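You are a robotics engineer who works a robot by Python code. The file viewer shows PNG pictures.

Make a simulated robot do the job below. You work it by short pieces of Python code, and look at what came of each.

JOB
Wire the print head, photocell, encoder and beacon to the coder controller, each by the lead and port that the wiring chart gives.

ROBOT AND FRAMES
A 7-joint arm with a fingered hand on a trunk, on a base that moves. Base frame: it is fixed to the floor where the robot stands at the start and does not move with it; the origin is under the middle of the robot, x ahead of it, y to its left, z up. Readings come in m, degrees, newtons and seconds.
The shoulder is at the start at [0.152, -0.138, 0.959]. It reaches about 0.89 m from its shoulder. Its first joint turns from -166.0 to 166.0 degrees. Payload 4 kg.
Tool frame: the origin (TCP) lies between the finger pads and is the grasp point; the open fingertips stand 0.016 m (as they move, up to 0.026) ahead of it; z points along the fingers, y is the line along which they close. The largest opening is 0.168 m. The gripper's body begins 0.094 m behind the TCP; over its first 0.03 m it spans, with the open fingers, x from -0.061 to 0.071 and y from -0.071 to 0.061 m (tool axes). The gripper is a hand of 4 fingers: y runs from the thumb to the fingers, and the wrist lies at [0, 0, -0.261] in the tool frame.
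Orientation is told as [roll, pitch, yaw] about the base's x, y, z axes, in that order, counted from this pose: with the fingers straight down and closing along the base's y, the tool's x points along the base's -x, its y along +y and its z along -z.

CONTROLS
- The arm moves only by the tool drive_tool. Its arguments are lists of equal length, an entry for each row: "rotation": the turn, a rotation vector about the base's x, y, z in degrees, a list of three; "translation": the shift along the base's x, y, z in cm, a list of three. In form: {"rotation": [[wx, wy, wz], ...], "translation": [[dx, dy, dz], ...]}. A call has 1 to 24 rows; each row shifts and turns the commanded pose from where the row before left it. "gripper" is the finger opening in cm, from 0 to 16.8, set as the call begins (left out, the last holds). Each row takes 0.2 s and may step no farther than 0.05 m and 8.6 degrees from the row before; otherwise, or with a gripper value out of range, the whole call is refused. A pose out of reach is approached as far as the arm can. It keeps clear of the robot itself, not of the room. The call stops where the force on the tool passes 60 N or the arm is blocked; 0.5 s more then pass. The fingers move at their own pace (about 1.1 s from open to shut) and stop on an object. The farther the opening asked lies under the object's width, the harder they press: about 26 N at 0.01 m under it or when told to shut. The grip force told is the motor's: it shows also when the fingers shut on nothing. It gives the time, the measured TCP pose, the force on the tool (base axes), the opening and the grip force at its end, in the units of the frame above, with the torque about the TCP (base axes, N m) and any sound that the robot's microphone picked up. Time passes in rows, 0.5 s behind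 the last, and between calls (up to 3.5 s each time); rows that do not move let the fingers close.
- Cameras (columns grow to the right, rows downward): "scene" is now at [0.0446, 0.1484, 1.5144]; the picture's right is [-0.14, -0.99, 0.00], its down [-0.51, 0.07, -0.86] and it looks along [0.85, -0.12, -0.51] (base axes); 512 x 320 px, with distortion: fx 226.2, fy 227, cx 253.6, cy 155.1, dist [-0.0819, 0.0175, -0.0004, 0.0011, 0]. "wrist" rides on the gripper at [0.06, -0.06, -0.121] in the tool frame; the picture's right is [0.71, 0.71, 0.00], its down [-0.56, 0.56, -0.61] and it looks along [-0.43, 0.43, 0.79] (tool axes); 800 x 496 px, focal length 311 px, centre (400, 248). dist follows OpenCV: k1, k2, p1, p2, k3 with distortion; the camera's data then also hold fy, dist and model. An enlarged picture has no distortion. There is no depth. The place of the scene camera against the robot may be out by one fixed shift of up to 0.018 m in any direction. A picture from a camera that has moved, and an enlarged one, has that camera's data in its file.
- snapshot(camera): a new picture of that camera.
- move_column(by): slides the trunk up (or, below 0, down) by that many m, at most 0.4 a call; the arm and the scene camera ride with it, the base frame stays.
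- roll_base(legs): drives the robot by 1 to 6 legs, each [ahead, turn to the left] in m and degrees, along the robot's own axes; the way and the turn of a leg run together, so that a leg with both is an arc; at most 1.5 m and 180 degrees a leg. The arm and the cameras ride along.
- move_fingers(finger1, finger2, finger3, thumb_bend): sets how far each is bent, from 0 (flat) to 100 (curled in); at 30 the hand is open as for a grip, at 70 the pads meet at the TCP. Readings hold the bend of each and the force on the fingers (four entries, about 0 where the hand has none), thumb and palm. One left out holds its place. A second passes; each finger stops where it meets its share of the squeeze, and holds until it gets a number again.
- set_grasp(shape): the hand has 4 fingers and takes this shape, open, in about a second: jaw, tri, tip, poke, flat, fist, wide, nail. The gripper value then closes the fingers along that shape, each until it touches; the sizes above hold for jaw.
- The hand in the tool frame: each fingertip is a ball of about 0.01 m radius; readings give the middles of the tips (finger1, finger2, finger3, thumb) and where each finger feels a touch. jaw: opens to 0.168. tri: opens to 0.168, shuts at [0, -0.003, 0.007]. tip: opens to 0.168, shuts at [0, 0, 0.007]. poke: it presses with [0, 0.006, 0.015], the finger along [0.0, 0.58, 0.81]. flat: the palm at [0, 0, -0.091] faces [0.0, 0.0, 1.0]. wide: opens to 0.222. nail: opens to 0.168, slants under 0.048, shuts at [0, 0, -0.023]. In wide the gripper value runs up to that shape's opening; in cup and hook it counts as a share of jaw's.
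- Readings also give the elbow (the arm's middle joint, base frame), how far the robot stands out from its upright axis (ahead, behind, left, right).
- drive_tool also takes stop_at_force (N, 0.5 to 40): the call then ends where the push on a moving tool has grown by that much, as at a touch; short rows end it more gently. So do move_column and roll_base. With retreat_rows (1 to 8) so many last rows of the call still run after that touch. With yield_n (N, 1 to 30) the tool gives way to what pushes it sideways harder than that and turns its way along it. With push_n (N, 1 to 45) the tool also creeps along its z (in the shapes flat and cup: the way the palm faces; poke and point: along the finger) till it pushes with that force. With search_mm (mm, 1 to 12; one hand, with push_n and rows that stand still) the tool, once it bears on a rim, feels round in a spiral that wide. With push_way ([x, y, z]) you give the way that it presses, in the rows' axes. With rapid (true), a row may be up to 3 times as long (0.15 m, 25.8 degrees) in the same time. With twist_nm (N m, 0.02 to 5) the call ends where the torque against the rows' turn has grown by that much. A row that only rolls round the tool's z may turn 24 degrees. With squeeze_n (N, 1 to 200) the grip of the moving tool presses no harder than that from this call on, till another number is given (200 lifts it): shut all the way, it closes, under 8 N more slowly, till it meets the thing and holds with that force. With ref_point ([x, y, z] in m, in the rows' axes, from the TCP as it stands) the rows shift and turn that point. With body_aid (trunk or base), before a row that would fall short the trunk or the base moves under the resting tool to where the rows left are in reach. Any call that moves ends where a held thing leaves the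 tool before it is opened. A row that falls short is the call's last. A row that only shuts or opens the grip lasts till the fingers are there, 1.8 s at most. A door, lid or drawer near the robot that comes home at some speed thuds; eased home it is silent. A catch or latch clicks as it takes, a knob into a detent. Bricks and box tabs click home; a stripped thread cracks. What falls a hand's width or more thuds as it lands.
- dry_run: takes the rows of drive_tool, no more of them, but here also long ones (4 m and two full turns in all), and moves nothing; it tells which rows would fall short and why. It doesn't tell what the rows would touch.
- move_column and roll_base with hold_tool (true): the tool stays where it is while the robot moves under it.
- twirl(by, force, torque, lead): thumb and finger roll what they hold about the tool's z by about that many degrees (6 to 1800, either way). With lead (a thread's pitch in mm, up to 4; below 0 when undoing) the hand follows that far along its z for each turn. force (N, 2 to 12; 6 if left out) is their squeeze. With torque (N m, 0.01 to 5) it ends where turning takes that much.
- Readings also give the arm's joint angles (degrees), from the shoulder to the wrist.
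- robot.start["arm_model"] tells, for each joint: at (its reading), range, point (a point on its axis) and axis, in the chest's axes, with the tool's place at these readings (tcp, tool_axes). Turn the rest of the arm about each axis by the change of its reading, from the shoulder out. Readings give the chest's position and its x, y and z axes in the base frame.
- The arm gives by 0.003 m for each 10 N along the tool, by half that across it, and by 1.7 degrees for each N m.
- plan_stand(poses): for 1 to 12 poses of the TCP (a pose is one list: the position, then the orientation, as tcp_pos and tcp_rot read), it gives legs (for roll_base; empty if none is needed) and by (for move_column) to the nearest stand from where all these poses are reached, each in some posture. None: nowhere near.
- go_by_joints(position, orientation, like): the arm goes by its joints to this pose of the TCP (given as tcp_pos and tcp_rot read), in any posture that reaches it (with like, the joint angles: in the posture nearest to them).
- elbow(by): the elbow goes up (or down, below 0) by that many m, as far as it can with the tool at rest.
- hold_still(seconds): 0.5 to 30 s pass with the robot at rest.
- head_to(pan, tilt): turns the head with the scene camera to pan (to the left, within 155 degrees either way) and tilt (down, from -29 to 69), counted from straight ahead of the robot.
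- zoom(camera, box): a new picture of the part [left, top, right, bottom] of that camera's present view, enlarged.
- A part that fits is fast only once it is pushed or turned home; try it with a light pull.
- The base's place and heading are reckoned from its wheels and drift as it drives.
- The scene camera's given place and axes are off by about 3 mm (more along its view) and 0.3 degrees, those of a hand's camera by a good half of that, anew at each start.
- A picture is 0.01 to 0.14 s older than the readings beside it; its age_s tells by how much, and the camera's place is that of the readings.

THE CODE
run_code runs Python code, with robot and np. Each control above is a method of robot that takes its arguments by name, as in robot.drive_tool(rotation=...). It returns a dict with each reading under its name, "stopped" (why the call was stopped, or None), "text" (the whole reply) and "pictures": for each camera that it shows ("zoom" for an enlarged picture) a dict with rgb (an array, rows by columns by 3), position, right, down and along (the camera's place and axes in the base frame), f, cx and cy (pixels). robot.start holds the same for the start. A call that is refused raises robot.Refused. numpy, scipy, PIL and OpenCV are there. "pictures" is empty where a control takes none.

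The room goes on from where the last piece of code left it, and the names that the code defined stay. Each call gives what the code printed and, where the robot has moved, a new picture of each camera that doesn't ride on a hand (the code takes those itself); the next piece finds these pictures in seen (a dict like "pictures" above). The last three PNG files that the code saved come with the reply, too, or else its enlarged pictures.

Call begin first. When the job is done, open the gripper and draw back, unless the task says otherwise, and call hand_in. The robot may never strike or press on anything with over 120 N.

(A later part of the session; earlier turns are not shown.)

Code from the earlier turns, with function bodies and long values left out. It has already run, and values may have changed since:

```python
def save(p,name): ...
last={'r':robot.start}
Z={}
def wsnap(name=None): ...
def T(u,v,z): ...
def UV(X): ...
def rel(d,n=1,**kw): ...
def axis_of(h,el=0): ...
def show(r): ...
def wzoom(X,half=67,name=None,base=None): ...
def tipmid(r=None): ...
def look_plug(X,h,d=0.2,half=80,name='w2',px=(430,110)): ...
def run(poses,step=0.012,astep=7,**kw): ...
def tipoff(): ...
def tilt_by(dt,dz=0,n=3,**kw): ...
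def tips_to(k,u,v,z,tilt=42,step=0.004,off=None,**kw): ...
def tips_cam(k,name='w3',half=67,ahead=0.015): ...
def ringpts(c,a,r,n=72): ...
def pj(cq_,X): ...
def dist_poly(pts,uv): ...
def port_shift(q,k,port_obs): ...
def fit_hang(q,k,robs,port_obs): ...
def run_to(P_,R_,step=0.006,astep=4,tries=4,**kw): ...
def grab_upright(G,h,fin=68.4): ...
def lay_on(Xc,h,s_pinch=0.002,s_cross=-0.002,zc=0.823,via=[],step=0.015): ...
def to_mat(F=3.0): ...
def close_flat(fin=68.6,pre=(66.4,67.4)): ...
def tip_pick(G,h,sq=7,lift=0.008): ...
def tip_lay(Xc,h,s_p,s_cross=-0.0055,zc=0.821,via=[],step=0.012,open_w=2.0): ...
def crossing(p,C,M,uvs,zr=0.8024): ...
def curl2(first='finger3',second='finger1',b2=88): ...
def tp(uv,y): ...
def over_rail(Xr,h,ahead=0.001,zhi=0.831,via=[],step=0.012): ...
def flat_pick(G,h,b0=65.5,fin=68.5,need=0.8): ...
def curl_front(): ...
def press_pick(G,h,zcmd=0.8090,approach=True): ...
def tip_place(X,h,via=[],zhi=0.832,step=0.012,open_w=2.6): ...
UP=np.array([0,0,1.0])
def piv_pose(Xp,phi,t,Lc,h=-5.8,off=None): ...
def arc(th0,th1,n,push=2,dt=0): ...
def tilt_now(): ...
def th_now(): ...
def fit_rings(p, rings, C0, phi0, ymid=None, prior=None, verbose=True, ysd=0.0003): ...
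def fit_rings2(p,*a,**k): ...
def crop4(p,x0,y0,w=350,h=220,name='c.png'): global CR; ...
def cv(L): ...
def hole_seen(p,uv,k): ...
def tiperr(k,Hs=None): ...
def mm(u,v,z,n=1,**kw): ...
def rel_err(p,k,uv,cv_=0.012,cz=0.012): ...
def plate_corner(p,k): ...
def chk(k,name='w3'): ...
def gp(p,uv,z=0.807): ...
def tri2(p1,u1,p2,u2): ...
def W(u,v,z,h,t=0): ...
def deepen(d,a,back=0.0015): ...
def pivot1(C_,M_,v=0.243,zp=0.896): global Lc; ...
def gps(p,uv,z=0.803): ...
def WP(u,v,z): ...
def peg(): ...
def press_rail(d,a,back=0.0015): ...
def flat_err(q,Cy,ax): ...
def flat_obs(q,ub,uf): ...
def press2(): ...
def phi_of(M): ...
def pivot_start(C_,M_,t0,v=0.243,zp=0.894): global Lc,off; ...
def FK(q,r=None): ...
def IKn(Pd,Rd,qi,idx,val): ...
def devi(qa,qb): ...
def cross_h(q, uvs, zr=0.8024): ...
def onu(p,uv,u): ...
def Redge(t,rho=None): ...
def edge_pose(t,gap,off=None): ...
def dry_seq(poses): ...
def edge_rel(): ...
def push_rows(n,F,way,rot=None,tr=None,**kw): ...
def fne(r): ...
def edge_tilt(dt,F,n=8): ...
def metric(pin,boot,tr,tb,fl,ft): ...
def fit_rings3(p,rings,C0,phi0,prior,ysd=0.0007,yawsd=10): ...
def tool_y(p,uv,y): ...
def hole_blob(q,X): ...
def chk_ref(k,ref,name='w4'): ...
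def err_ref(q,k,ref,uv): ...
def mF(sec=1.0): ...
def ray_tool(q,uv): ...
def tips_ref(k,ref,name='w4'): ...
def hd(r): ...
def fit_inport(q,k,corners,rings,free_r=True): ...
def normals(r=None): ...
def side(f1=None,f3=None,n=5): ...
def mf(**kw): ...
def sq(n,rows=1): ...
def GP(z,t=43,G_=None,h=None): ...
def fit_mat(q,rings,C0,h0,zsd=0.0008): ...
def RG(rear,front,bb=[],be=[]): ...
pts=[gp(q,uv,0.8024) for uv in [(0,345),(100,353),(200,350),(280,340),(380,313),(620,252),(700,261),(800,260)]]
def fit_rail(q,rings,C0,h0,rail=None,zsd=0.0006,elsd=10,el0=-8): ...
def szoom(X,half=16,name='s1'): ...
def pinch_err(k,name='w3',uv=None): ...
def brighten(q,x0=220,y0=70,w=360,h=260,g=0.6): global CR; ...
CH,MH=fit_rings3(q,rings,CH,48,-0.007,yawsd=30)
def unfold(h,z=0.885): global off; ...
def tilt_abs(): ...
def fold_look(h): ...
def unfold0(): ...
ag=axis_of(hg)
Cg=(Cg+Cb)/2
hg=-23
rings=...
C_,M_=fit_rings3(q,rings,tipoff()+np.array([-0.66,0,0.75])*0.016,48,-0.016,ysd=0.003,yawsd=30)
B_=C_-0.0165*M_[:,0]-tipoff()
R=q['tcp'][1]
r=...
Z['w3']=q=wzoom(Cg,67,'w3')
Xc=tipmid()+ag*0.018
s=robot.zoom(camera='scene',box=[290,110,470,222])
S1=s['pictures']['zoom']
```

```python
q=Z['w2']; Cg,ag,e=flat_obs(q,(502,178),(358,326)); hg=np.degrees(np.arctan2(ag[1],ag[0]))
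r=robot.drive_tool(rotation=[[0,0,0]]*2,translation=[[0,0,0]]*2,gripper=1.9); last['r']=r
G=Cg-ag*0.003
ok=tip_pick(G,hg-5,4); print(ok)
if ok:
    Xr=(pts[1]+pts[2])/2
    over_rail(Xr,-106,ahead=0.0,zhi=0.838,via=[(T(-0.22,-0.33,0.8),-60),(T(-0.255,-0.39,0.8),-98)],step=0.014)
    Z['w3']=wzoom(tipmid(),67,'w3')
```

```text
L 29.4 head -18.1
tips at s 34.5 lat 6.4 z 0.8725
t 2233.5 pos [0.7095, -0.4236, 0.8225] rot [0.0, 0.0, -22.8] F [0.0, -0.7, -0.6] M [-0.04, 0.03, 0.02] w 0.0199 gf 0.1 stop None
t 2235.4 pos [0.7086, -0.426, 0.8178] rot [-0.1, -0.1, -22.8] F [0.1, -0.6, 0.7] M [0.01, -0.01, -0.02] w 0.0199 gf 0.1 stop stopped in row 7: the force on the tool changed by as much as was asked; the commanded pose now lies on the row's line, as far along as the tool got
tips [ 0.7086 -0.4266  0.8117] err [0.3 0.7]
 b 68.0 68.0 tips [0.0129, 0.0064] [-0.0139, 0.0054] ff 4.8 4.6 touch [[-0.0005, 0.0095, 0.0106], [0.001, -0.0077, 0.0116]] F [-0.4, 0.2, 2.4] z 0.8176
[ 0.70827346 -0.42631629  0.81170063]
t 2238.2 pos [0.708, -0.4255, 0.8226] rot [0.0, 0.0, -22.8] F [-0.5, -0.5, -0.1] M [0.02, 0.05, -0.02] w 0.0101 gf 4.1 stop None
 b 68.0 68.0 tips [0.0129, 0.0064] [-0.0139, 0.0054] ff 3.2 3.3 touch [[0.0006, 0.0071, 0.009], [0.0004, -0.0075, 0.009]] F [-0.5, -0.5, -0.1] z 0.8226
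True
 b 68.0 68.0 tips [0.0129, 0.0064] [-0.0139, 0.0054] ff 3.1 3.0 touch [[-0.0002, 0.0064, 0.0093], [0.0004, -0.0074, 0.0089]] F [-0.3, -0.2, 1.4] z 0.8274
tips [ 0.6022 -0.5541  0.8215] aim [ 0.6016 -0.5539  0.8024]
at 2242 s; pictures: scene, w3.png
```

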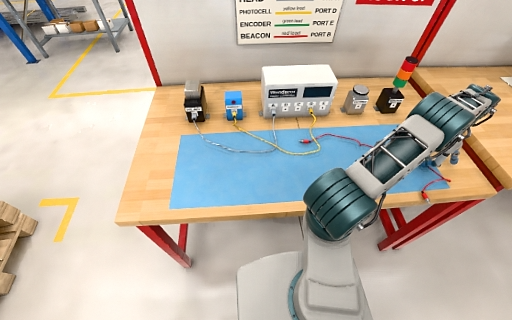

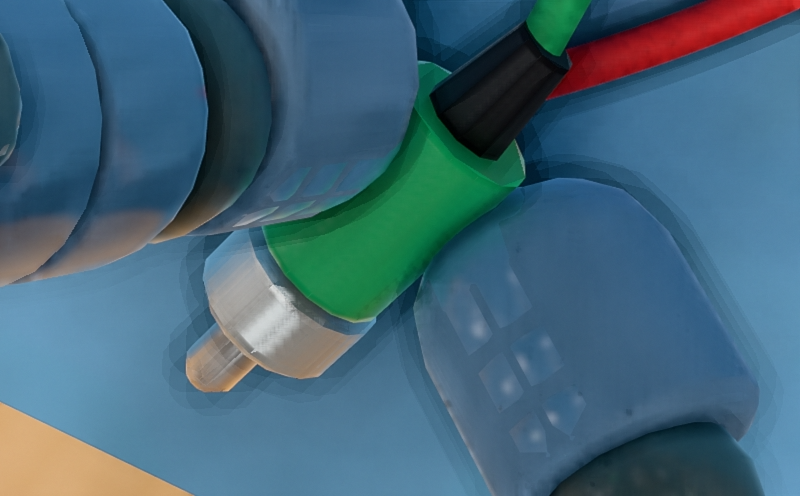

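```python
q=Z['w3']
rings=RG([(425,62),(416,105),(440,142),(472,170),(503,188),(521,185),(524,165),(447,69)],[(263,228),(275,258),(302,290),(332,312),(357,321),(373,318)],[(429,95),(437,118),(458,142),(480,156),(497,159)],[(526,20),(524,30),(543,56),(564,72),(571,65)])+[(0.017,0.0076,[(204,280),(214,315),(240,348),(272,371),(305,379)])]
C_,M_=fit_rings3(q,rings,tipoff()+np.array([-0.002,0,0.005]),0,-0.002,yawsd=30)
s_,n_,a_=crossing(q,C_,M_,[(575,68),(770,8)],zr=0.8008); print(a_, np.degrees(np.arctan2(a_[1],a_[0])))
```

```text
rms 2.0 [ 2.9  1.8  0.1 -1.3] C [-0.0044  0.0018  0.013 ] pitch 0.0 yaw 3.7 pinch s -4.7 off 7.1 pin [-0.0313  0.0036  0.013 ]
crossing at s=0.6 mm, angle 29
[-0.21471273 -0.9766688  -0.00406146] -102.39877804587871
at 2242 s; pictures: none, as the robot has not moved
```

```python
x,n_,f_=cross_h(q,[(575,68),(770,8)])
d=x+0.0012
r=rel(f_*d-UP*0.003,3); show(r)
r=rel([0,0,-0.005],10,stop_at_force=0.9); show(r); print(tipmid())
r=robot.drive_tool(rotation=[[0,0,0]]*2,translation=[[0,0,0]]*2,gripper=1.9); last['r']=r; hd(r)
last['r']=robot.hold_still(seconds=0.5)
r=robot.drive_tool(rotation=[[0,0,0]]*2,translation=[[0,0,0]]*2,gripper=2.6); last['r']=r
Xc=tipmid()+f_*0.004; Xc[2]=0.809
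fold_look(-106)
```

```text
rail 8.0 mm ahead of pinch, angle 25, tips z 0.8205
t 2243.2 pos [0.5996, -0.5634, 0.8239] rot [0.3, 0.1, -106.0] F [-0.1, 0.0, -0.9] M [-0.02, 0.03, 0.01] w 0.01 gf 3.8 stop None
 b 68.0 68.0 tips [0.0129, 0.0064] [-0.0139, 0.0054] ff 3.1 3.2 touch [[0.0, 0.0071, 0.0094], [0.0005, -0.0062, 0.0089]] F [-0.1, 0.0, -0.9] z 0.8239
t 2245.4 pos [0.6001, -0.5655, 0.8214] rot [0.3, 0.1, -106.0] F [-0.7, 0.8, 0.5] M [-0.01, -0.01, 0.0] w 0.01 gf 3.7 stop stopped in row 9: the force on the tool changed by as much as was asked; the commanded pose now lies on the row's line, as far along as the tool got
 b 68.0 68.0 tips [0.0129, 0.0064] [-0.0139, 0.0054] ff 3.6 3.5 touch [[0.0002, 0.0071, 0.0092], [0.0001, -0.0068, 0.0086]] F [-0.7, 0.8, 0.5] z 0.8214
[ 0.59969326 -0.56521661  0.81549773]
t 2249.6 pos [0.5997, -0.5627, 0.864] rot [0.3, 0.0, -106.0] F [0.1, -0.6, -0.6] M [-0.01, 0.01, 0.01] w 0.0272 gf 0.0 stop None
[5.0, 63.0, 5.0, 61.0] [0.0001, 0.0249, 0.0066] [-0.0001, -0.0285, 0.0055] [0.1, 0.0, 0.0, 0.1, 0.0, 0.0] None F [0.0, -0.1, 0.0]
[99.0, 56.0, 0.0, 56.0] [[-0.0242, 0.0002, -0.0514], [-0.0006, 0.0396, 0.0063], [-0.1278, -0.0003, -0.0173], [-0.0003, -0.0386, 0.0055]] [0.0, 0.1, 0.1, 0.0, 0.0, 0.1] None
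[100.0, 62.0, 0.0, 62.0] [-0.0003, 0.0272, 0.0057] [-0.0003, -0.0271, 0.0059] [0.0, 0.1, 0.1, 0.0, 0.0, 0.0] None F [0.4, 1.1, -0.4]
t 2259.5 pos [0.582, -0.557, 0.8618] rot [0.3, 0.1, -106.0] F [-0.4, -0.8, 0.0] M [-0.04, 0.02, 0.0] w 0.0537 gf 0.1 stop None
at 2260 s; pictures: scene, w2.png
```

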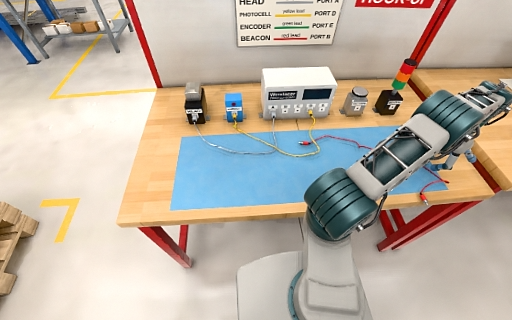

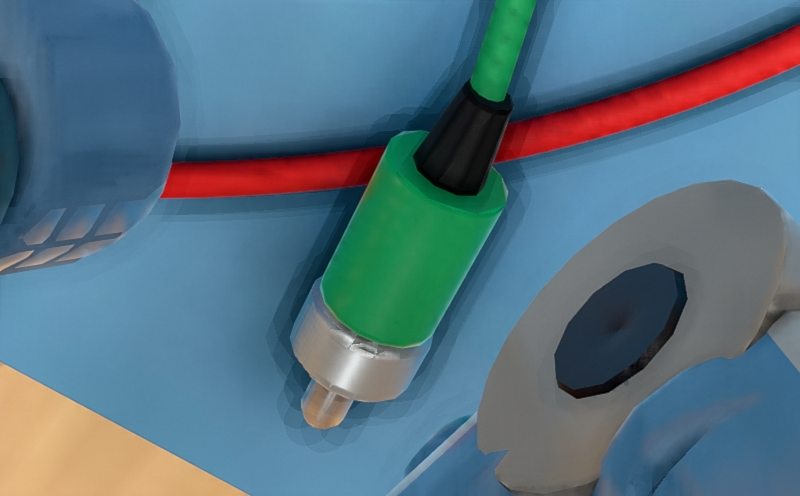

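```python
q=Z['w2']
rings=RG([(402,131),(389,139),(389,168),(406,196),(436,216),(470,222),(497,213),(508,196),(501,176),(425,131)],[(321,283),(325,306),(345,329),(376,344),(407,348),(428,338)],[(413,156),(420,174),(440,190),(462,196),(478,192)],[(470,81),(463,90),(476,106),(498,114),(512,108),(510,95)])+[(0.017,0.0076,[(290,338),(298,362),(322,386),(355,401),(388,399)])]
Cg,hg0,eg=fit_rail(q,rings,Xc,-85,rail=[(370,168),(530,137)],zsd=0.001)
A,B=gp(q,(370,168),0.8008),gp(q,(530,137),0.8008); dr=(A-B)/np.linalg.norm(A-B); hr=np.degrees(np.arctan2(dr[1],dr[0])); print('rail heading',hr)
a0=axis_of(hg0); s_,t_=np.linalg.solve(np.c_[a0[:2],-dr[:2]],(A-Cg)[:2]); print('crossing',s_)
```

```text
rms 2.5 [ 0.6017 -0.5671  0.8108] head -81.6 el -8.0
tips s -17.1 lat -18.3 up 42.0
rail crosses at s -6.4 angle 57, axis z there 0.8117
rail heading -138.68781613801764
crossing -0.005324733911461121
at 2260 s; pictures: none, as the robot has not moved
```

```python
hg=-99; ag=axis_of(hg); lat=np.cross(UP,ag); G=Cg+axis_of(hg0,eg)*(-0.005); off=np.array([0,0,0.007])
r=mf(finger2=64.5,thumb_bend=64.5)
path=[GP(0.86,20),GP(0.85,41),GP(0.826,41)]; dry_seq(path)
r=run(path,step=0.012,astep=4); last['r']=r=robot.hold_still(seconds=0.5); print(r['joint angles'],r['tcp_rot'],r['force'],r['finger forces'],tipmid())
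Z['w3']=wzoom(Cg,67,'w3')
```

```text
[100.0, 64.0, 0.0, 64.0] [-0.0005, 0.0222, 0.008] [-0.0006, -0.0219, 0.0055] [0.0, 0.0, 0.0, 0.0, 0.1, 0.0] None F [-0.8, 0.4, -0.1]
every row is in reach
fingertips at the last pose, as now bent (base frame): [[0.603, -0.541, 0.887], [0.621, -0.566, 0.827], [0.586, -0.642, 0.93], [0.578, -0.558, 0.828]]
[-21.2, 75.2, 51.7, 77.8, 26.2, 15.4, -64.6] [0.2, -41.0, -99.2] [0.5, 0.3, 0.1] [0.0, 0.0, 0.0, 0.1, 0.0, 0.0] [ 0.601497   -0.56370857  0.82646697]
at 2265 s; pictures: scene, w3.png
```

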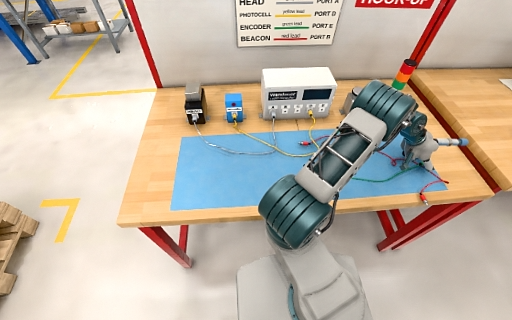

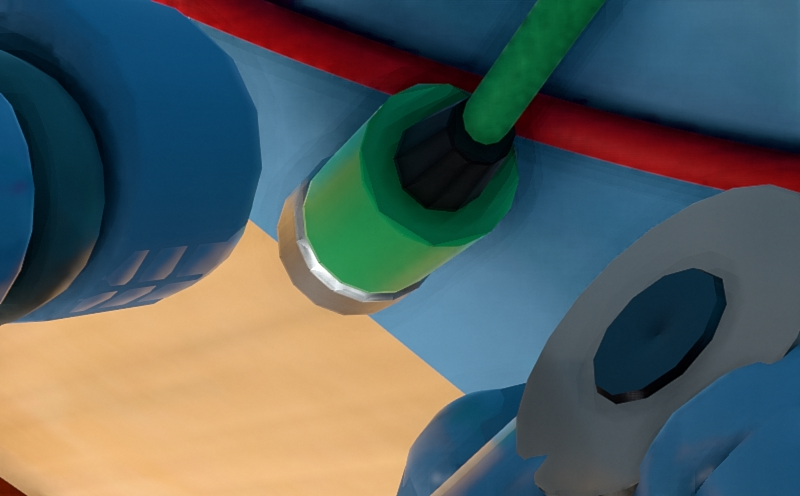

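```python
q2=Z['w2']; q=Z['w3']
ringsB=RG([(416,84),(391,99),(367,125),(361,162),(372,200),(397,232),(432,247),(466,245),(495,229),(514,202),(517,170),(450,85)],[(310,183),(304,212),(309,245),(326,274),(354,292),(385,296)],[(404,131),(394,160),(401,188),(424,207),(452,211),(474,199)],[(452,110),(448,135),(460,158),(484,165),(505,157),(515,138)])+[(0.017,0.0076,[(286,201),(278,228),(282,262),(298,293),(326,312),(355,315)])]
Cb,hb,eb=fit_rail(q,ringsB,Cg,hg0,rail=[(330,50),(600,130)],zsd=0.02)
for z in (0.8024,0.801,0.800):
    A,B=gp(q2,(370,168),z),gp(q2,(530,137),z); X=gp(q,(380,68),z); X2=gp(q,(560,122),z); d=(B-A)/np.linalg.norm(B-A); print(z,np.cross(d,X-A)[2]*1e3,np.cross(d,X2-A)[2]*1e3)
print(tri2(q2,(488,97),q,(481,130)))
```

```text
rms 1.2 [ 0.6012 -0.5656  0.8093] head -82.1 el -4.9
tips s -4.4 lat 0.3 up 17.2
rail crosses at s -9.9 angle 56, axis z there 0.8101
0.8024 3.8519464161705517 3.823766908743148
0.801 2.458369146533417 2.429711204098595
0.8 1.4629568110782523 1.4339571293524935
[ 0.59982834 -0.54900593  0.80919283]
at 2265 s; pictures: none, as the robot has not moved
```

```python
r=rel(-ag*0.001-UP*0.009,3)
r=rel([0,0,-0.008],14,stop_at_force=1.5); print(r['finger forces'],r.get('touch'),tipmid())
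Z['w4']=wzoom(Cg,67,'w4')
r=rel(UP*0.0005,1,squeeze_n=8); print(r['finger forces'])
r=mf(finger2=72,thumb_bend=68); normals()
Z['w3']=q=wzoom(Cg,67,'w3')
```

```text
t 2265.8 pos [0.6004, -0.5567, 0.8242] rot [0.0, -41.1, -99.2] F [-0.2, -0.4, 0.5] M [0.0, -0.04, 0.02] w 0.0519 gf 0.1 stop None
t 2268.9 pos [0.6022, -0.5568, 0.8175] rot [0.0, -41.1, -99.2] F [0.7, 0.0, 1.3] M [0.01, 0.01, 0.01] w 0.0528 gf 0.6 stop stopped in row 13: the force on the tool changed by as much as was asked; the commanded pose now lies on the row's line, as far along as the tool got
[0.1, 0.8, 0.1, 0.1, 0.9, 0.1] [None, [0.006, 0.0231, 0.0182], None, [0.0056, -0.0235, 0.0188]] [ 0.60165852 -0.56170686  0.81184827]
t 2270.0 pos [0.6004, -0.5574, 0.8178] rot [0.2, -41.0, -99.2] F [-0.1, -0.1, -0.7] M [-0.01, 0.0, -0.01] w 0.0513 gf 0.1 stop stopped in row 1: the held thing left the tool; the commanded pose is now the measured one
[0.0, 0.0, 0.0, 0.0, 0.0, 0.1]
[100.0, 66.0, 0.0, 68.0] [0.0001, 0.0166, 0.0076] [-0.0002, -0.014, 0.0071] [0.1, 0.9, 0.0, 0.0, 0.8, 0.0] [None, [0.0006, 0.0092, 0.0094], None, [0.002, -0.0059, 0.0065]] F [0.5, -0.4, 1.5]
 f 1 contact from tip centre uvz [-7.4 -0.4 -1.7]
 f 3 contact from tip centre uvz [ 8.2  1.6 -1. ]
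at 2271 s; pictures: scene, w4.png, w3.png
```

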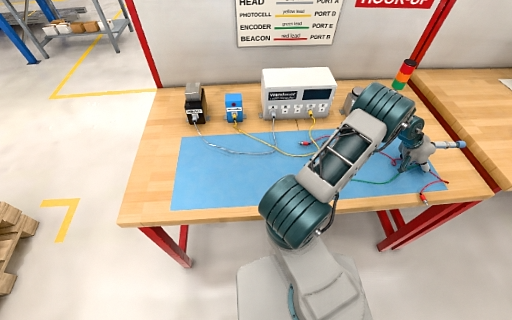

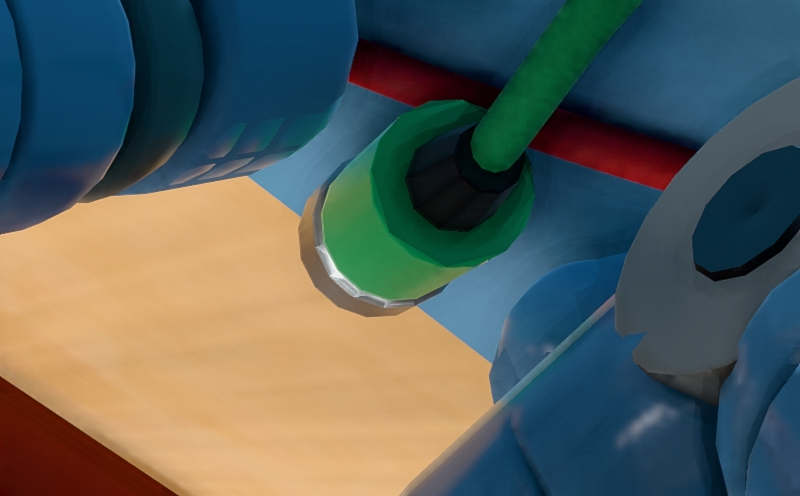

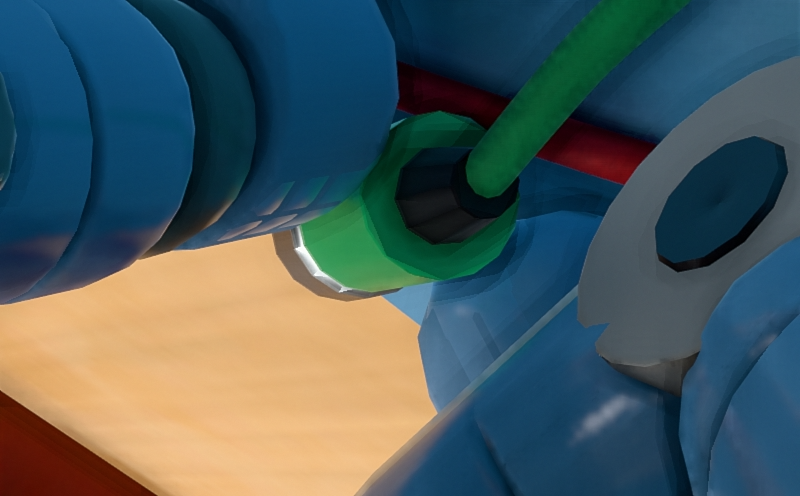

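```python
r=rel(-UP*0.0012,3); show(r); normals()
r=mf(finger2=72); normals()
r=rel(UP*0.002,3); show(r); normals()
r=mf(finger2=72); normals()
r=rel(UP*0.005,3); show(r); normals()
last['r']=r=robot.hold_still(seconds=0.5); normals()
Z['w3']=q=wzoom(tipmid(),67,'w3'); brighten(q,g=0.75)
```

```text
t 2272.6 pos [0.6008, -0.5574, 0.8183] rot [0.1, -41.1, -99.2] F [-0.8, -1.1, 0.5] M [0.0, 0.02, -0.01] w 0.0498 gf 0.7 stop stopped in row 3: the held thing left the tool; the commanded pose is now the measured one
 b 66.0 68.0 tips [0.0178, 0.0083] [-0.014, 0.0071] ff 1.4 0.8 touch [[0.0029, 0.0126, 0.0137], [0.0007, -0.0066, 0.0052]] F [-0.8, -1.1, 0.5] z 0.8183
 f 1 contact from tip centre uvz [-5.3 -1.3 -5.8]
 f 3 contact from tip centre uvz [7.5 1.5 0.8]
[100.0, 66.0, 0.0, 69.0] [-0.0002, 0.0162, 0.0083] [-0.0002, -0.014, 0.0071] [0.0, 3.3, 0.0, 0.0, 2.3, 0.1] [None, [0.0019, 0.011, 0.0125], None, [0.0008, -0.0053, 0.0071]] F [-0.3, 0.4, 2.4]
 f 1 contact from tip centre uvz [-5.3 -0.9 -4.6]
 f 3 contact from tip centre uvz [ 8.7  0.2 -0.6]
t 2275.3 pos [0.6018, -0.557, 0.8185] rot [0.1, -41.1, -99.2] F [0.0, 1.4, -0.4] M [0.0, 0.01, -0.02] w 0.0499 gf 2.2 stop None
 b 66.0 69.0 tips [0.0168, 0.0095] [-0.0127, 0.006] ff 2.2 2.2 touch [[0.0017, 0.008, 0.0093], [0.001, -0.0052, 0.008]] F [0.0, 1.4, -0.4] z 0.8185
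 f 1 contact from tip centre uvz [-8.7  2.2 -1.2]
 f 3 contact from tip centre uvz [ 7.5 -0.5 -2.6]
[100.0, 67.0, 0.0, 68.0] [-0.0002, 0.0141, 0.0081] [0.0, -0.0145, 0.0072] [0.0, 2.9, 0.1, 0.0, 2.9, 0.0] [None, [0.001, 0.0071, 0.01], None, [0.0006, -0.0067, 0.008]] F [0.7, -0.7, -0.4]
 f 1 contact from tip centre uvz [-7.   0.1 -2.2]
 f 3 contact from tip centre uvz [ 7.8 -0.5 -1. ]
t 2277.2 pos [0.5992, -0.5578, 0.8246] rot [0.1, -41.1, -99.2] F [-0.6, 0.8, 0.2] M [-0.02, -0.03, 0.03] w 0.0506 gf 3.1 stop None
 b 67.0 68.0 tips [0.015, 0.0079] [-0.0143, 0.0064] ff 2.7 2.9 touch [[0.0014, 0.007, 0.0096], [0.0011, -0.007, 0.0079]] F [-0.6, 0.8, 0.2] z 0.8246
 f 1 contact from tip centre uvz [-8.   0.  -1.9]
 f 3 contact from tip centre uvz [ 7.3 -0.7 -1.8]
 f 1 contact from tip centre uvz [-8.5 -0.1 -1.5]
 f 3 contact from tip centre uvz [ 7.2 -0.5 -2.4]
at 2278 s; pictures: scene, w3.png, c.png
```

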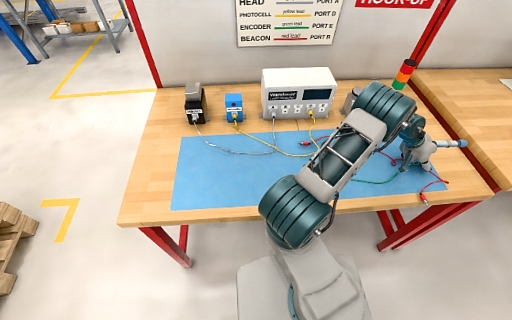

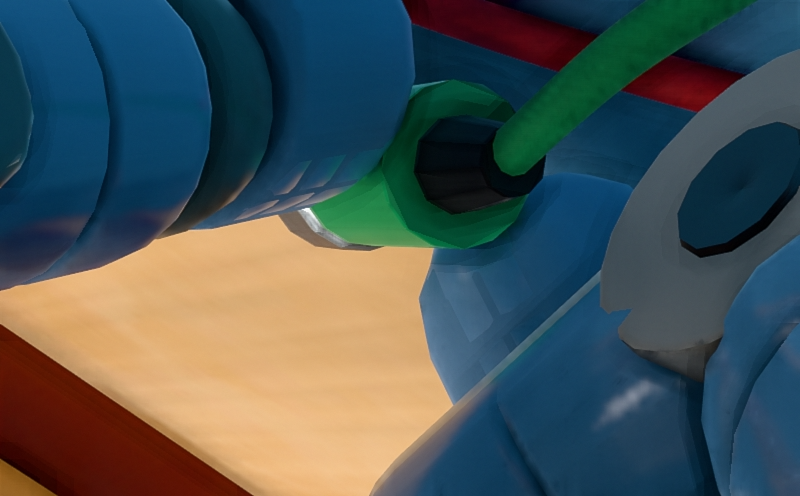

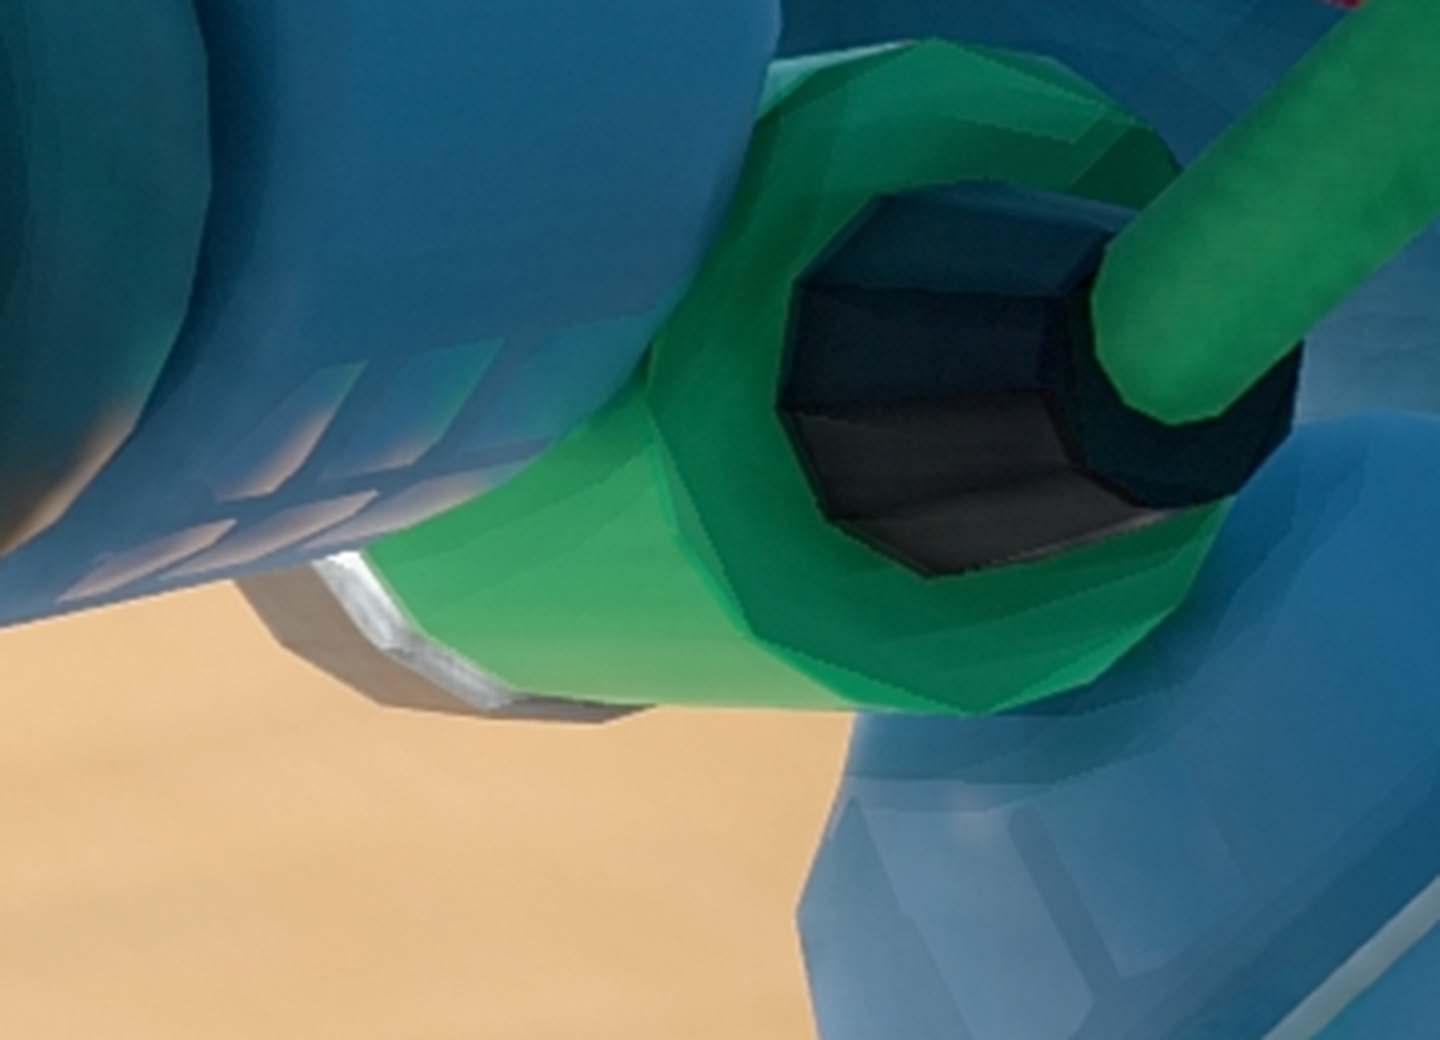

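```python
rings=RG(cv([(930,38),(815,75),(1055,58),(1150,125),(1180,175),(650,340),(648,400),(672,520),(745,635),(855,705),(975,715),(1090,685),(1180,610),(1228,505)]),cv([(365,552),(415,628),(500,680),(585,702)]),cv([(990,180),(880,195),(797,282),(775,405),(822,520),(930,578)]),cv([(1065,295),(1040,390),(1075,472),(1150,510),(1235,497),(1295,425),(1303,345)]))+[(0.017,0.0076,cv([(230,580),(280,645),(380,705),(490,720)]))]
CH,MH=fit_rings3(q,rings,CH,48,-0.005,yawsd=30)
def tavg(n=6):
    L=[];Tp=[]
    for i in range(n):
        r=robot.drive_tool(rotation=[[0,0,0]],translation=[[0,0,0]]); last['r']=r
        t=r.get('touch') or [None]*4
        if t[1] and t[3]: L.append([t[1],t[3]]); Tp.append([r['fingertips'][1],r['fingertips'][3]])
    L=np.mean(L,0); Tp=np.mean(Tp,0); print('touch',(L*1e3).round(1).tolist(),'tips',(Tp*1e3).round(1).tolist(),'off',((L-Tp)@MH[:,2]*1e3).round(1),r['finger forces'])
tavg(4)
```

```text
rms 0.8 [ 0.1  0.8  0.1 -0.4] C [-0.0012  0.0008  0.0135] pitch 49.5 yaw 4.4 pinch s -5.8 off 3.0 pin [-0.0187  0.0029  0.034 ]
touch [[0.9, 7.5, 10.0], [1.2, -6.8, 8.0]] tips [[0.5, 15.0, 7.9], [0.1, -14.3, 6.4]] off [-1.6 -1.8] [0.0, 2.8, 0.0, 0.1, 3.0, 0.1]
at 2279 s; pictures: scene
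```

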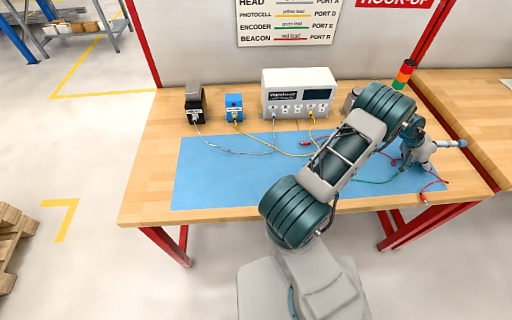

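```python
off=tipoff(); u0=UV(tipmid())
path=[W(u0[0],u0[1],0.84,-95,42),W(-0.235,-0.385,0.845,-65,42),W(-0.205,-0.35,0.845,-42,42)]
dry_seq(path)
r=run(path,step=0.010,astep=4); show(r); last['r']=r=robot.hold_still(seconds=0.5)
w=wsnap('w1'); Z['w2']=wzoom(T(-0.228,-0.335,0.805),100,'w2')
```

```text
every row is in reach
fingertips at the last pose, as now bent (base frame): [[0.66, -0.473, 0.905], [0.687, -0.477, 0.845], [0.736, -0.541, 0.953], [0.667, -0.498, 0.846]]
 b 67.0 69.0 tips [0.015, 0.0079] [-0.0143, 0.0064] ff 2.7 2.8 touch [[0.001, 0.0069, 0.0102], [0.0014, -0.0073, 0.0074]] F [-0.8, 0.5, -0.1] z 0.8516
at 2283 s; pictures: scene, w1.png, w2.png
```

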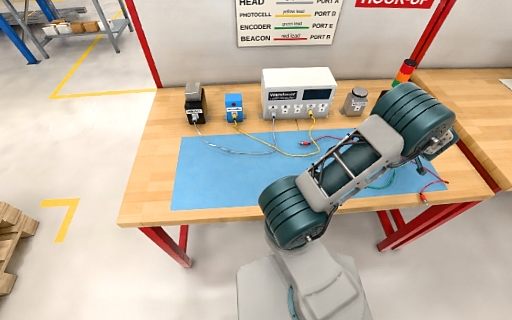

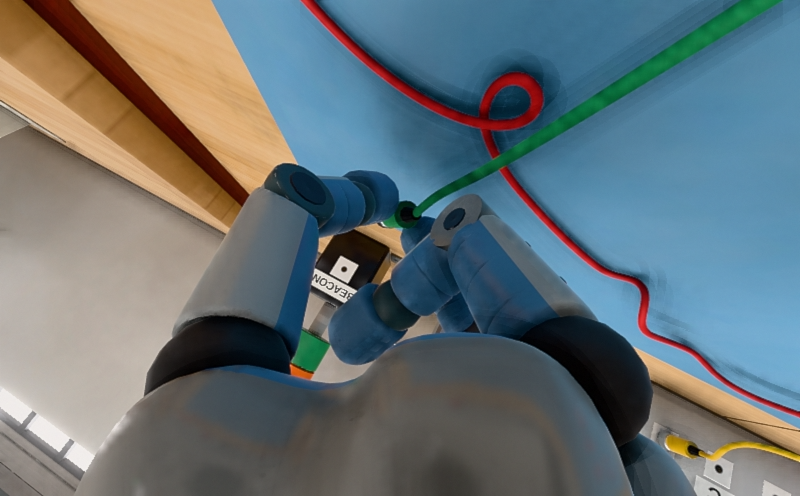

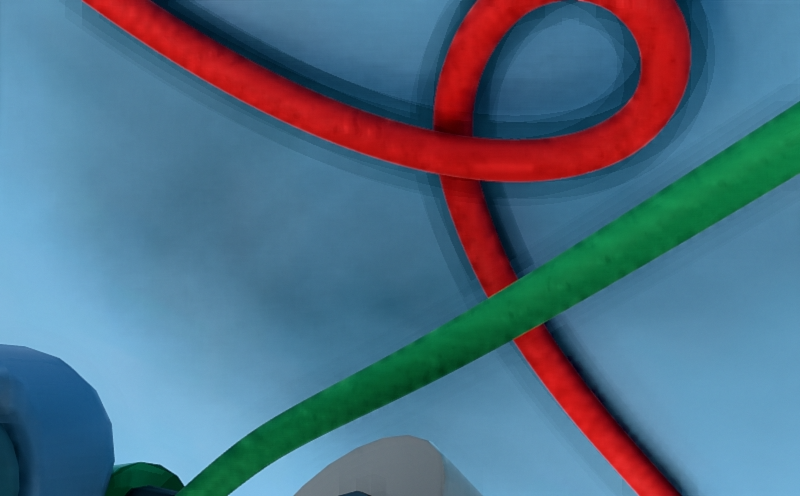

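```python
q=Z['w2']
def line_x(A,B,C,D):
    d1=B-A; d2=D-C; s,t=np.linalg.solve(np.c_[d1[:2],-d2[:2]],(C-A)[:2]); return A+d1*s
U=[gp(q,uv,0.8055) for uv in [(330,122),(400,144),(457,156),(520,161),(590,153)]]; Lw=[gp(q,uv,0.8007) for uv in [(460,75),(453,120),(463,200),(490,270),(545,365)]]
for a,b in zip(U[:-1],U[1:]): print('U',UV(a).round(4),round(np.degrees(np.arctan2(*(b-a)[[1,0]]))))
for a,b in zip(Lw[:-1],Lw[1:]): print('L',UV(a).round(4),round(np.degrees(np.arctan2(*(b-a)[[1,0]]))))
Xx=line_x(U[1],U[2],Lw[1],Lw[2]); print(Xx,UV(Xx))
print(np.linalg.norm(gp(q,(457,133),0.8055)-gp(q,(457,179),0.8055)),np.linalg.norm(gp(q,(443,200),0.8007)-gp(q,(483,200),0.8007)))
```

```text
U [-0.2407 -0.3448  0.8055] 92
U [-0.2418 -0.3368  0.8055] 99
U [-0.2433 -0.3308  0.8055] 108
U [-0.246  -0.3246  0.8055] 121
L [-0.2484 -0.3339  0.8007] 3
L [-0.2426 -0.333   0.8007] 16
L [-0.2323 -0.3289  0.8007] 29
L [-0.2234 -0.3228  0.8007] 37
[ 0.64000281 -0.46731112  0.8055    ] [-0.24271776 -0.33310743  0.8055    ]
0.006124572794969003 0.004856751905374593
at 2283 s; pictures: none, as the robot has not moved
```

```python
u0=UV(Xx); hx=-36
r=run([W(u0[0],u0[1],0.84,hx,42),W(u0[0],u0[1],0.826,hx,42)],step=0.008,astep=3); last['r']=r=robot.hold_still(seconds=0.5); print(UV(tipmid())-u0,r['finger forces'])
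Z['w3']=q=wzoom(tipmid()-UP*0.008,67,'w3')
```

```text
[ 0.00120837 -0.00120585  0.01969287] [0.0, 2.6, 0.1, 0.1, 2.8, 0.0]
at 2286 s; pictures: scene, w3.png
```

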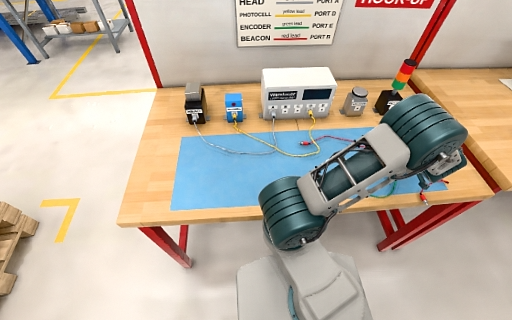

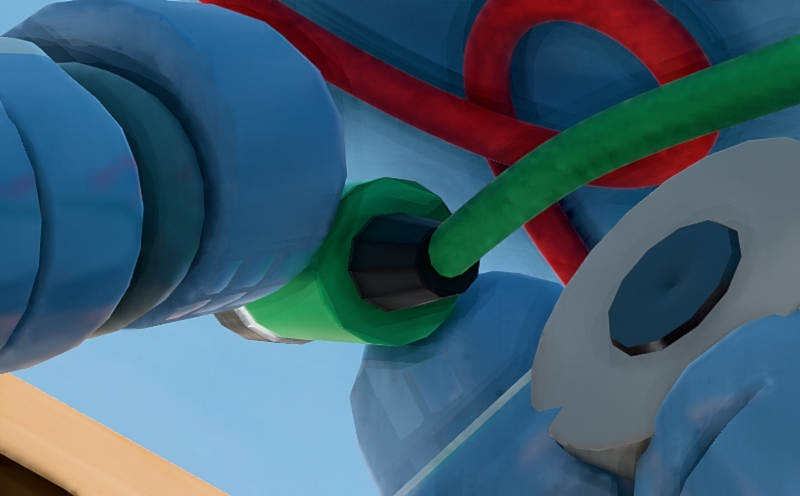

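```python
q2=Z['w2']; q=Z['w3']; P,R=q['tcp']; tm=P+R@tipoff()
for z in (0.803,0.8055,0.808,0.81):
    A,B=gp(q2,(400,144),z),gp(q2,(457,156),z); X=gp(q,(470,128),z); d=(B-A)/np.linalg.norm(B-A); print('U',z,round(np.cross(d,X-A)[2]*1e3,2))
for z in (0.799,0.8007,0.803):
    A,B=gp(q2,(463,200),z),gp(q2,(490,270),z); X=gp(q,(545,220),z); d=(B-A)/np.linalg.norm(B-A); print('L',z,round(np.cross(d,X-A)[2]*1e3,2))
for zu in (0.8055,0.808):
    Xx2=line_x(gp(q,(420,104),zu),gp(q,(520,145),zu),gp(q,(487,80),0.8007),gp(q,(520,180),0.8007)); d=Xx2-tm; print(zu,'X from tips fwd,left',round(d@axis_of(hx)*1e3,1),round(d@np.cross(UP,axis_of(hx))*1e3,1))
```

```text
U 0.803 -5.2
U 0.8055 -3.19
U 0.808 -1.17
U 0.81 0.45
L 0.799 -2.74
L 0.8007 -1.92
L 0.803 -0.81
0.8055 X from tips fwd,left 0.3 1.0
0.808 X from tips fwd,left -2.5 -2.8
at 2286 s; pictures: none, as the robot has not moved
```

```python
r=rel(-UP*0.004,3); show(r)
for i in range(5):
    r=rel(-UP*0.0012,2); t=r.get('touch') or [None]*4
    if t[1] and t[3]:
        o=[(np.array(t[j])-r['fingertips'][j])@MH[:,2]*1e3 for j in (1,3)]; print('   z %.4f'%tipmid()[2],'off',np.round(o,1),r['finger forces'],r['fingertips'][1][1:],r['fingertips'][3][1:])
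        if np.mean(o)>-0.3: break
    else: print('lost',r['finger forces']); break
Z['w3']=q=wzoom(tipmid()-UP*0.003,67,'w3')
```

```text
t 2286.6 pos [0.6367, -0.4664, 0.826] rot [-0.2, -42.1, -36.1] F [-0.3, 0.2, 0.0] M [-0.01, -0.03, 0.01] w 0.0506 gf 2.5 stop None
 b 67.0 69.0 tips [0.015, 0.0079] [-0.0143, 0.0064] ff 2.6 2.8 touch [[0.0013, 0.0072, 0.0102], [0.0007, -0.0066, 0.0079]] F [-0.3, 0.2, 0.0] z 0.826
t 2287.3 pos [0.6378, -0.4661, 0.8249] rot [-0.1, -42.1, -36.1] F [-0.9, -1.4, -0.3] M [0.01, -0.03, -0.03] w 0.0506 gf 3.2 stop None
   z 0.8194 off [-2.2 -1.8] [0.0, 2.7, 0.0, 0.0, 2.8, 0.1] [0.015, 0.0079] [-0.0143, 0.0064]
t 2288.0 pos [0.6372, -0.4669, 0.8243] rot [-0.2, -42.1, -36.1] F [0.3, 0.8, -0.3] M [-0.01, -0.03, -0.01] w 0.0506 gf 2.6 stop None
   z 0.8188 off [-1.9 -2. ] [0.0, 2.6, 0.0, 0.0, 2.9, 0.0] [0.015, 0.0079] [-0.0143, 0.0064]
t 2288.9 pos [0.6357, -0.4655, 0.8229] rot [-0.2, -42.1, -36.1] F [0.5, 0.6, 0.4] M [0.0, 0.02, -0.05] w 0.0506 gf 2.3 stop None
   z 0.8174 off [-1.6 -2.4] [0.0, 2.9, 0.0, 0.0, 2.9, 0.0] [0.015, 0.0079] [-0.0143, 0.0064]
t 2289.5 pos [0.6356, -0.4655, 0.823] rot [-0.2, -42.1, -36.1] F [0.2, 0.4, 0.5] M [-0.02, -0.01, -0.02] w 0.0506 gf 2.8 stop None
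   z 0.8175 off [-1.8 -2. ] [0.0, 2.8, 0.1, 0.0, 2.9, 0.0] [0.015, 0.0079] [-0.0143, 0.0064]
t 2290.4 pos [0.6363, -0.4654, 0.82] rot [-0.1, -42.1, -35.9] F [1.3, -0.1, 0.0] M [0.01, 0.0, -0.02] w 0.0507 gf 1.9 stop None
   z 0.8144 off [-0.3 -0.6] [0.1, 2.0, 0.1, 0.0, 1.8, 0.0] [0.0138, 0.0084] [-0.0147, 0.0072]
at 2291 s; pictures: scene, w3.png
```

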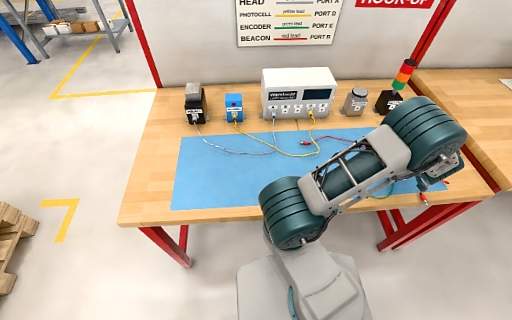

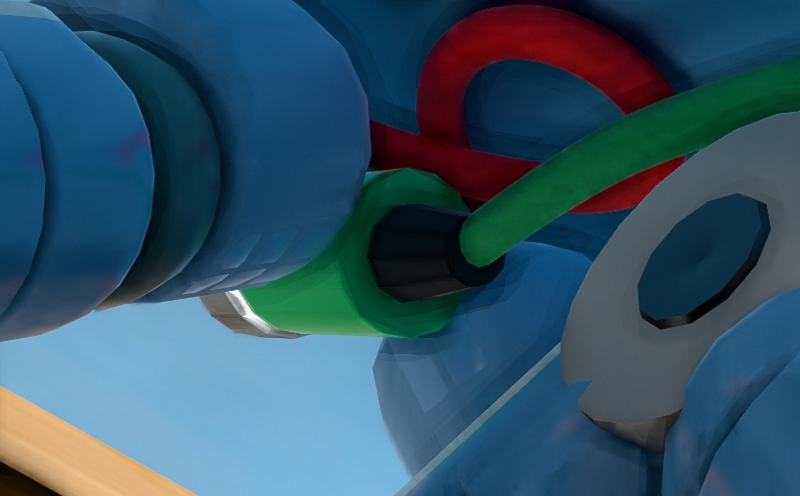

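```python
tavg(3)
r=rel(-UP*0.0005,1); tavg(3)
sq(12); r=mf(finger2=72)
r=rel(UP*0.008,4); tavg(3)
Z['w3']=q=wzoom(tipmid(),67,'w3'); brighten(q,g=0.75)
```

```text
touch [[0.4, 7.0, 8.2], [-0.4, -7.0, 7.3]] tips [[-0.2, 13.8, 8.4], [-0.4, -14.0, 5.9]] off [-0.3 -0.9] [0.0, 3.1, 0.1, 0.0, 2.7, 0.0]
t 2291.8 pos [0.6359, -0.4657, 0.82] rot [-0.1, -42.1, -36.1] F [0.4, 0.1, 0.8] M [0.0, 0.03, 0.01] w 0.0494 gf 3.3 stop None
touch [[-0.0, 6.9, 8.0], [-0.0, -6.8, 7.0]] tips [[-0.2, 13.8, 8.4], [-0.4, -14.0, 5.9]] off [ 0.1 -1. ] [0.0, 3.3, 0.0, 0.0, 2.8, 0.1]
[100.0, 67.0, 0.0, 68.0] [-0.0001, 0.0148, 0.0085] [-0.0006, -0.014, 0.0077] [0.0, 4.4, 0.2, 0.0, 4.3, 0.0] [None, [0.0005, 0.0072, 0.0081], None, [-0.0003, -0.0074, 0.0073]] F [0.6, -0.6, -0.1]
t 2295.9 pos [0.6376, -0.4661, 0.8286] rot [-0.2, -42.0, -35.9] F [0.4, 1.2, 0.6] M [0.0, 0.02, -0.01] w 0.0502 gf 4.1 stop None
touch [[0.0, 7.3, 8.2], [0.3, -6.9, 7.1]] tips [[-0.1, 14.8, 8.5], [-0.6, -14.0, 7.7]] off [ 0.1 -0.3] [0.1, 4.5, 0.1, 0.1, 4.5, 0.0]
at 2297 s; pictures: scene, w3.png, c.png
```

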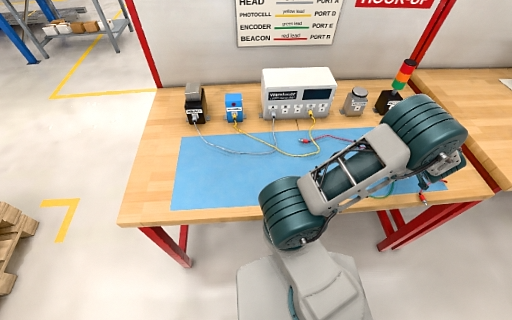

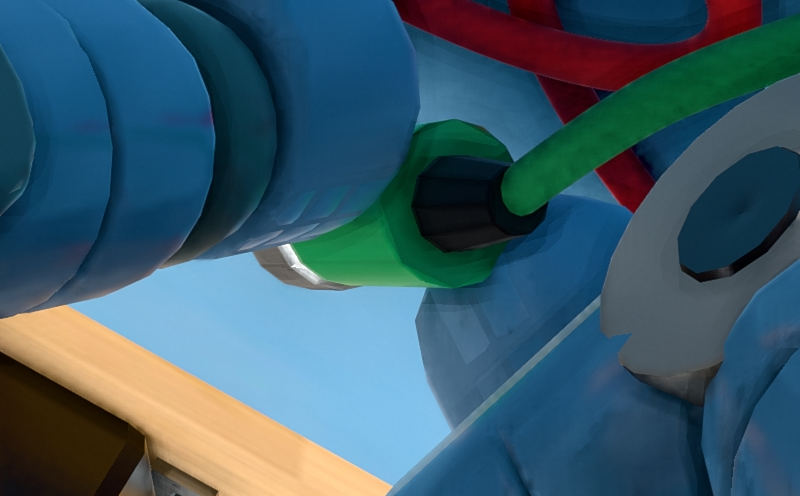

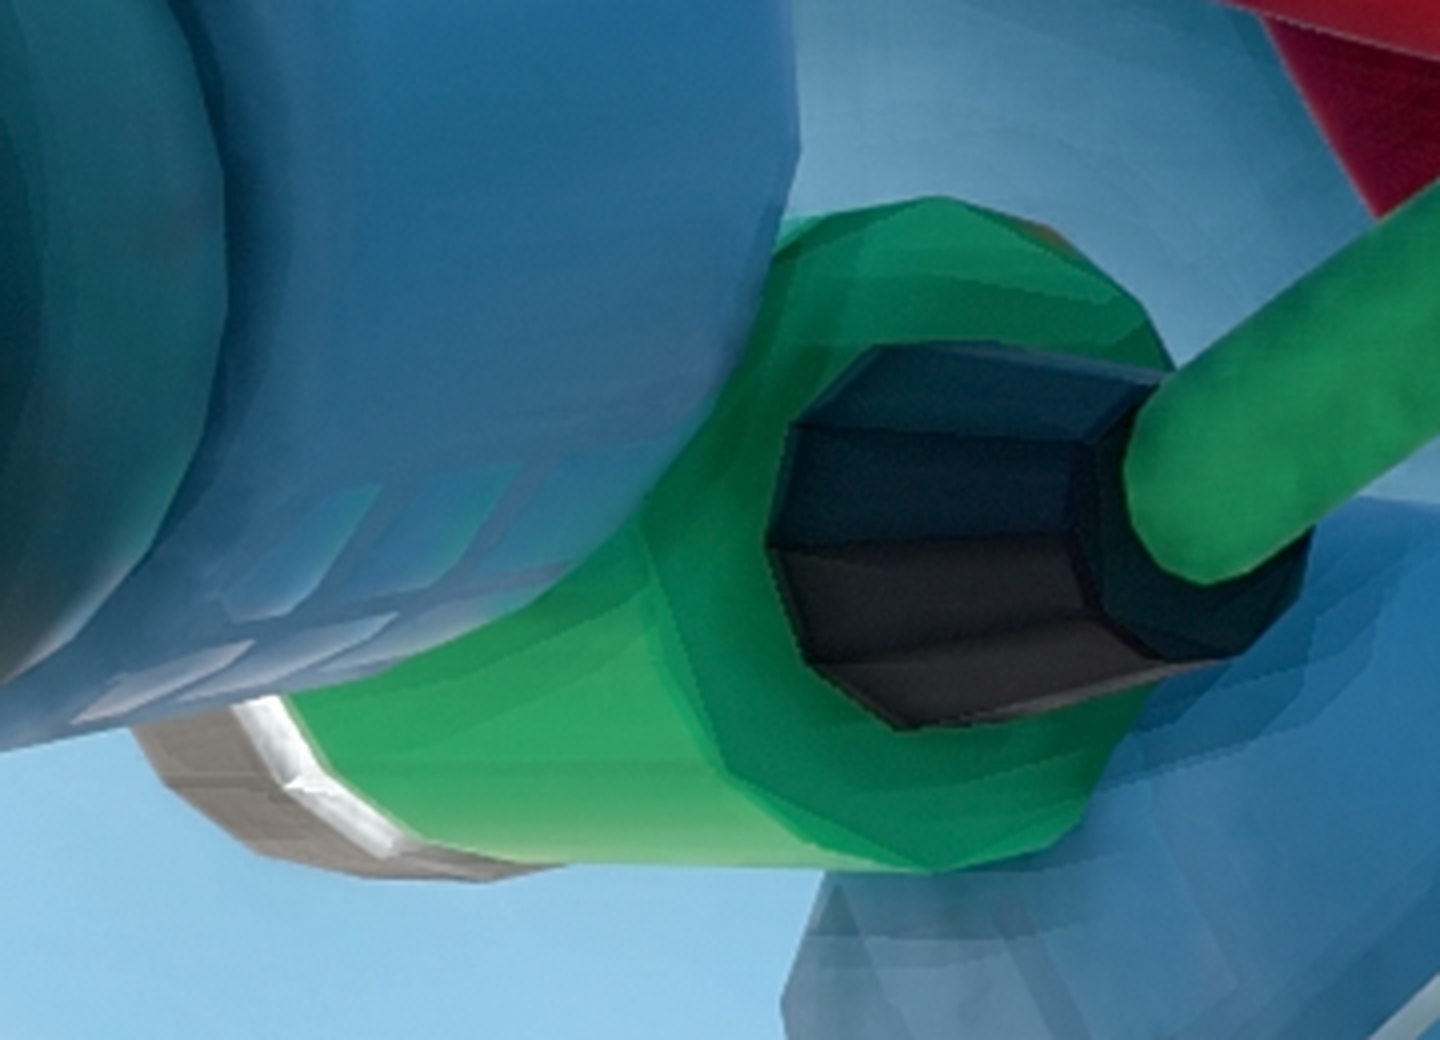

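```python
rings=RG(cv([(937,195),(820,215),(1055,230),(1142,305),(1175,365),(635,530),(650,650),(720,770),(815,845),(930,874),(1040,850),(1085,820)]),cv([(283,695),(330,775),(415,840),(500,860)]),cv([(980,340),(873,345),(790,423),(765,545),(805,662),(900,730)]),cv([(1088,440),(1062,530),(1095,618),(1165,662),(1245,655),(1300,595),(1310,530)]))+[(0.017,0.0076,cv([(130,725),(162,780),(255,852),(360,880)]))]
CH,MH=fit_rings3(q,rings,CH,48,-0.007,yawsd=30)
sq(20); r=mf(finger2=72,thumb_bend=68.8); tavg(3)
Z['w4']=wzoom(tipmid(),67,'w4')
r=robot.hold_still(seconds=2); tavg(3)
Z['w3']=q=wzoom(tipmid(),67,'w3')
```

```text
rms 0.7 [0.3 0.4 0.  1.1] C [-0.0026  0.0007  0.0126] pitch 46.2 yaw 1.1 pinch s -4.8 off 1.5 pin [-0.0213  0.0012  0.0321]
[100.0, 68.0, 0.0, 69.0] [-0.0005, 0.0142, 0.0072] [-0.0008, -0.0128, 0.0079] [0.0, 8.3, 0.0, 0.0, 8.1, 0.0] [None, [0.0, 0.0068, 0.0076], None, [0.0007, -0.0068, 0.0076]] F [-0.2, -0.1, 0.3]
touch [[0.4, 7.0, 8.1], [0.9, -5.8, 7.7]] tips [[-0.5, 14.2, 7.2], [-0.8, -12.8, 7.9]] off [-1.2 -1.1] [0.0, 8.1, 0.0, 0.1, 8.1, 0.1]
touch [[0.1, 7.0, 7.9], [0.9, -6.3, 8.1]] tips [[-0.5, 14.2, 7.2], [-0.8, -12.8, 7.9]] off [-0.9 -1.4] [0.1, 8.2, 0.0, 0.0, 8.1, 0.0]
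at 2302 s; pictures: scene, w4.png, w3.png
```

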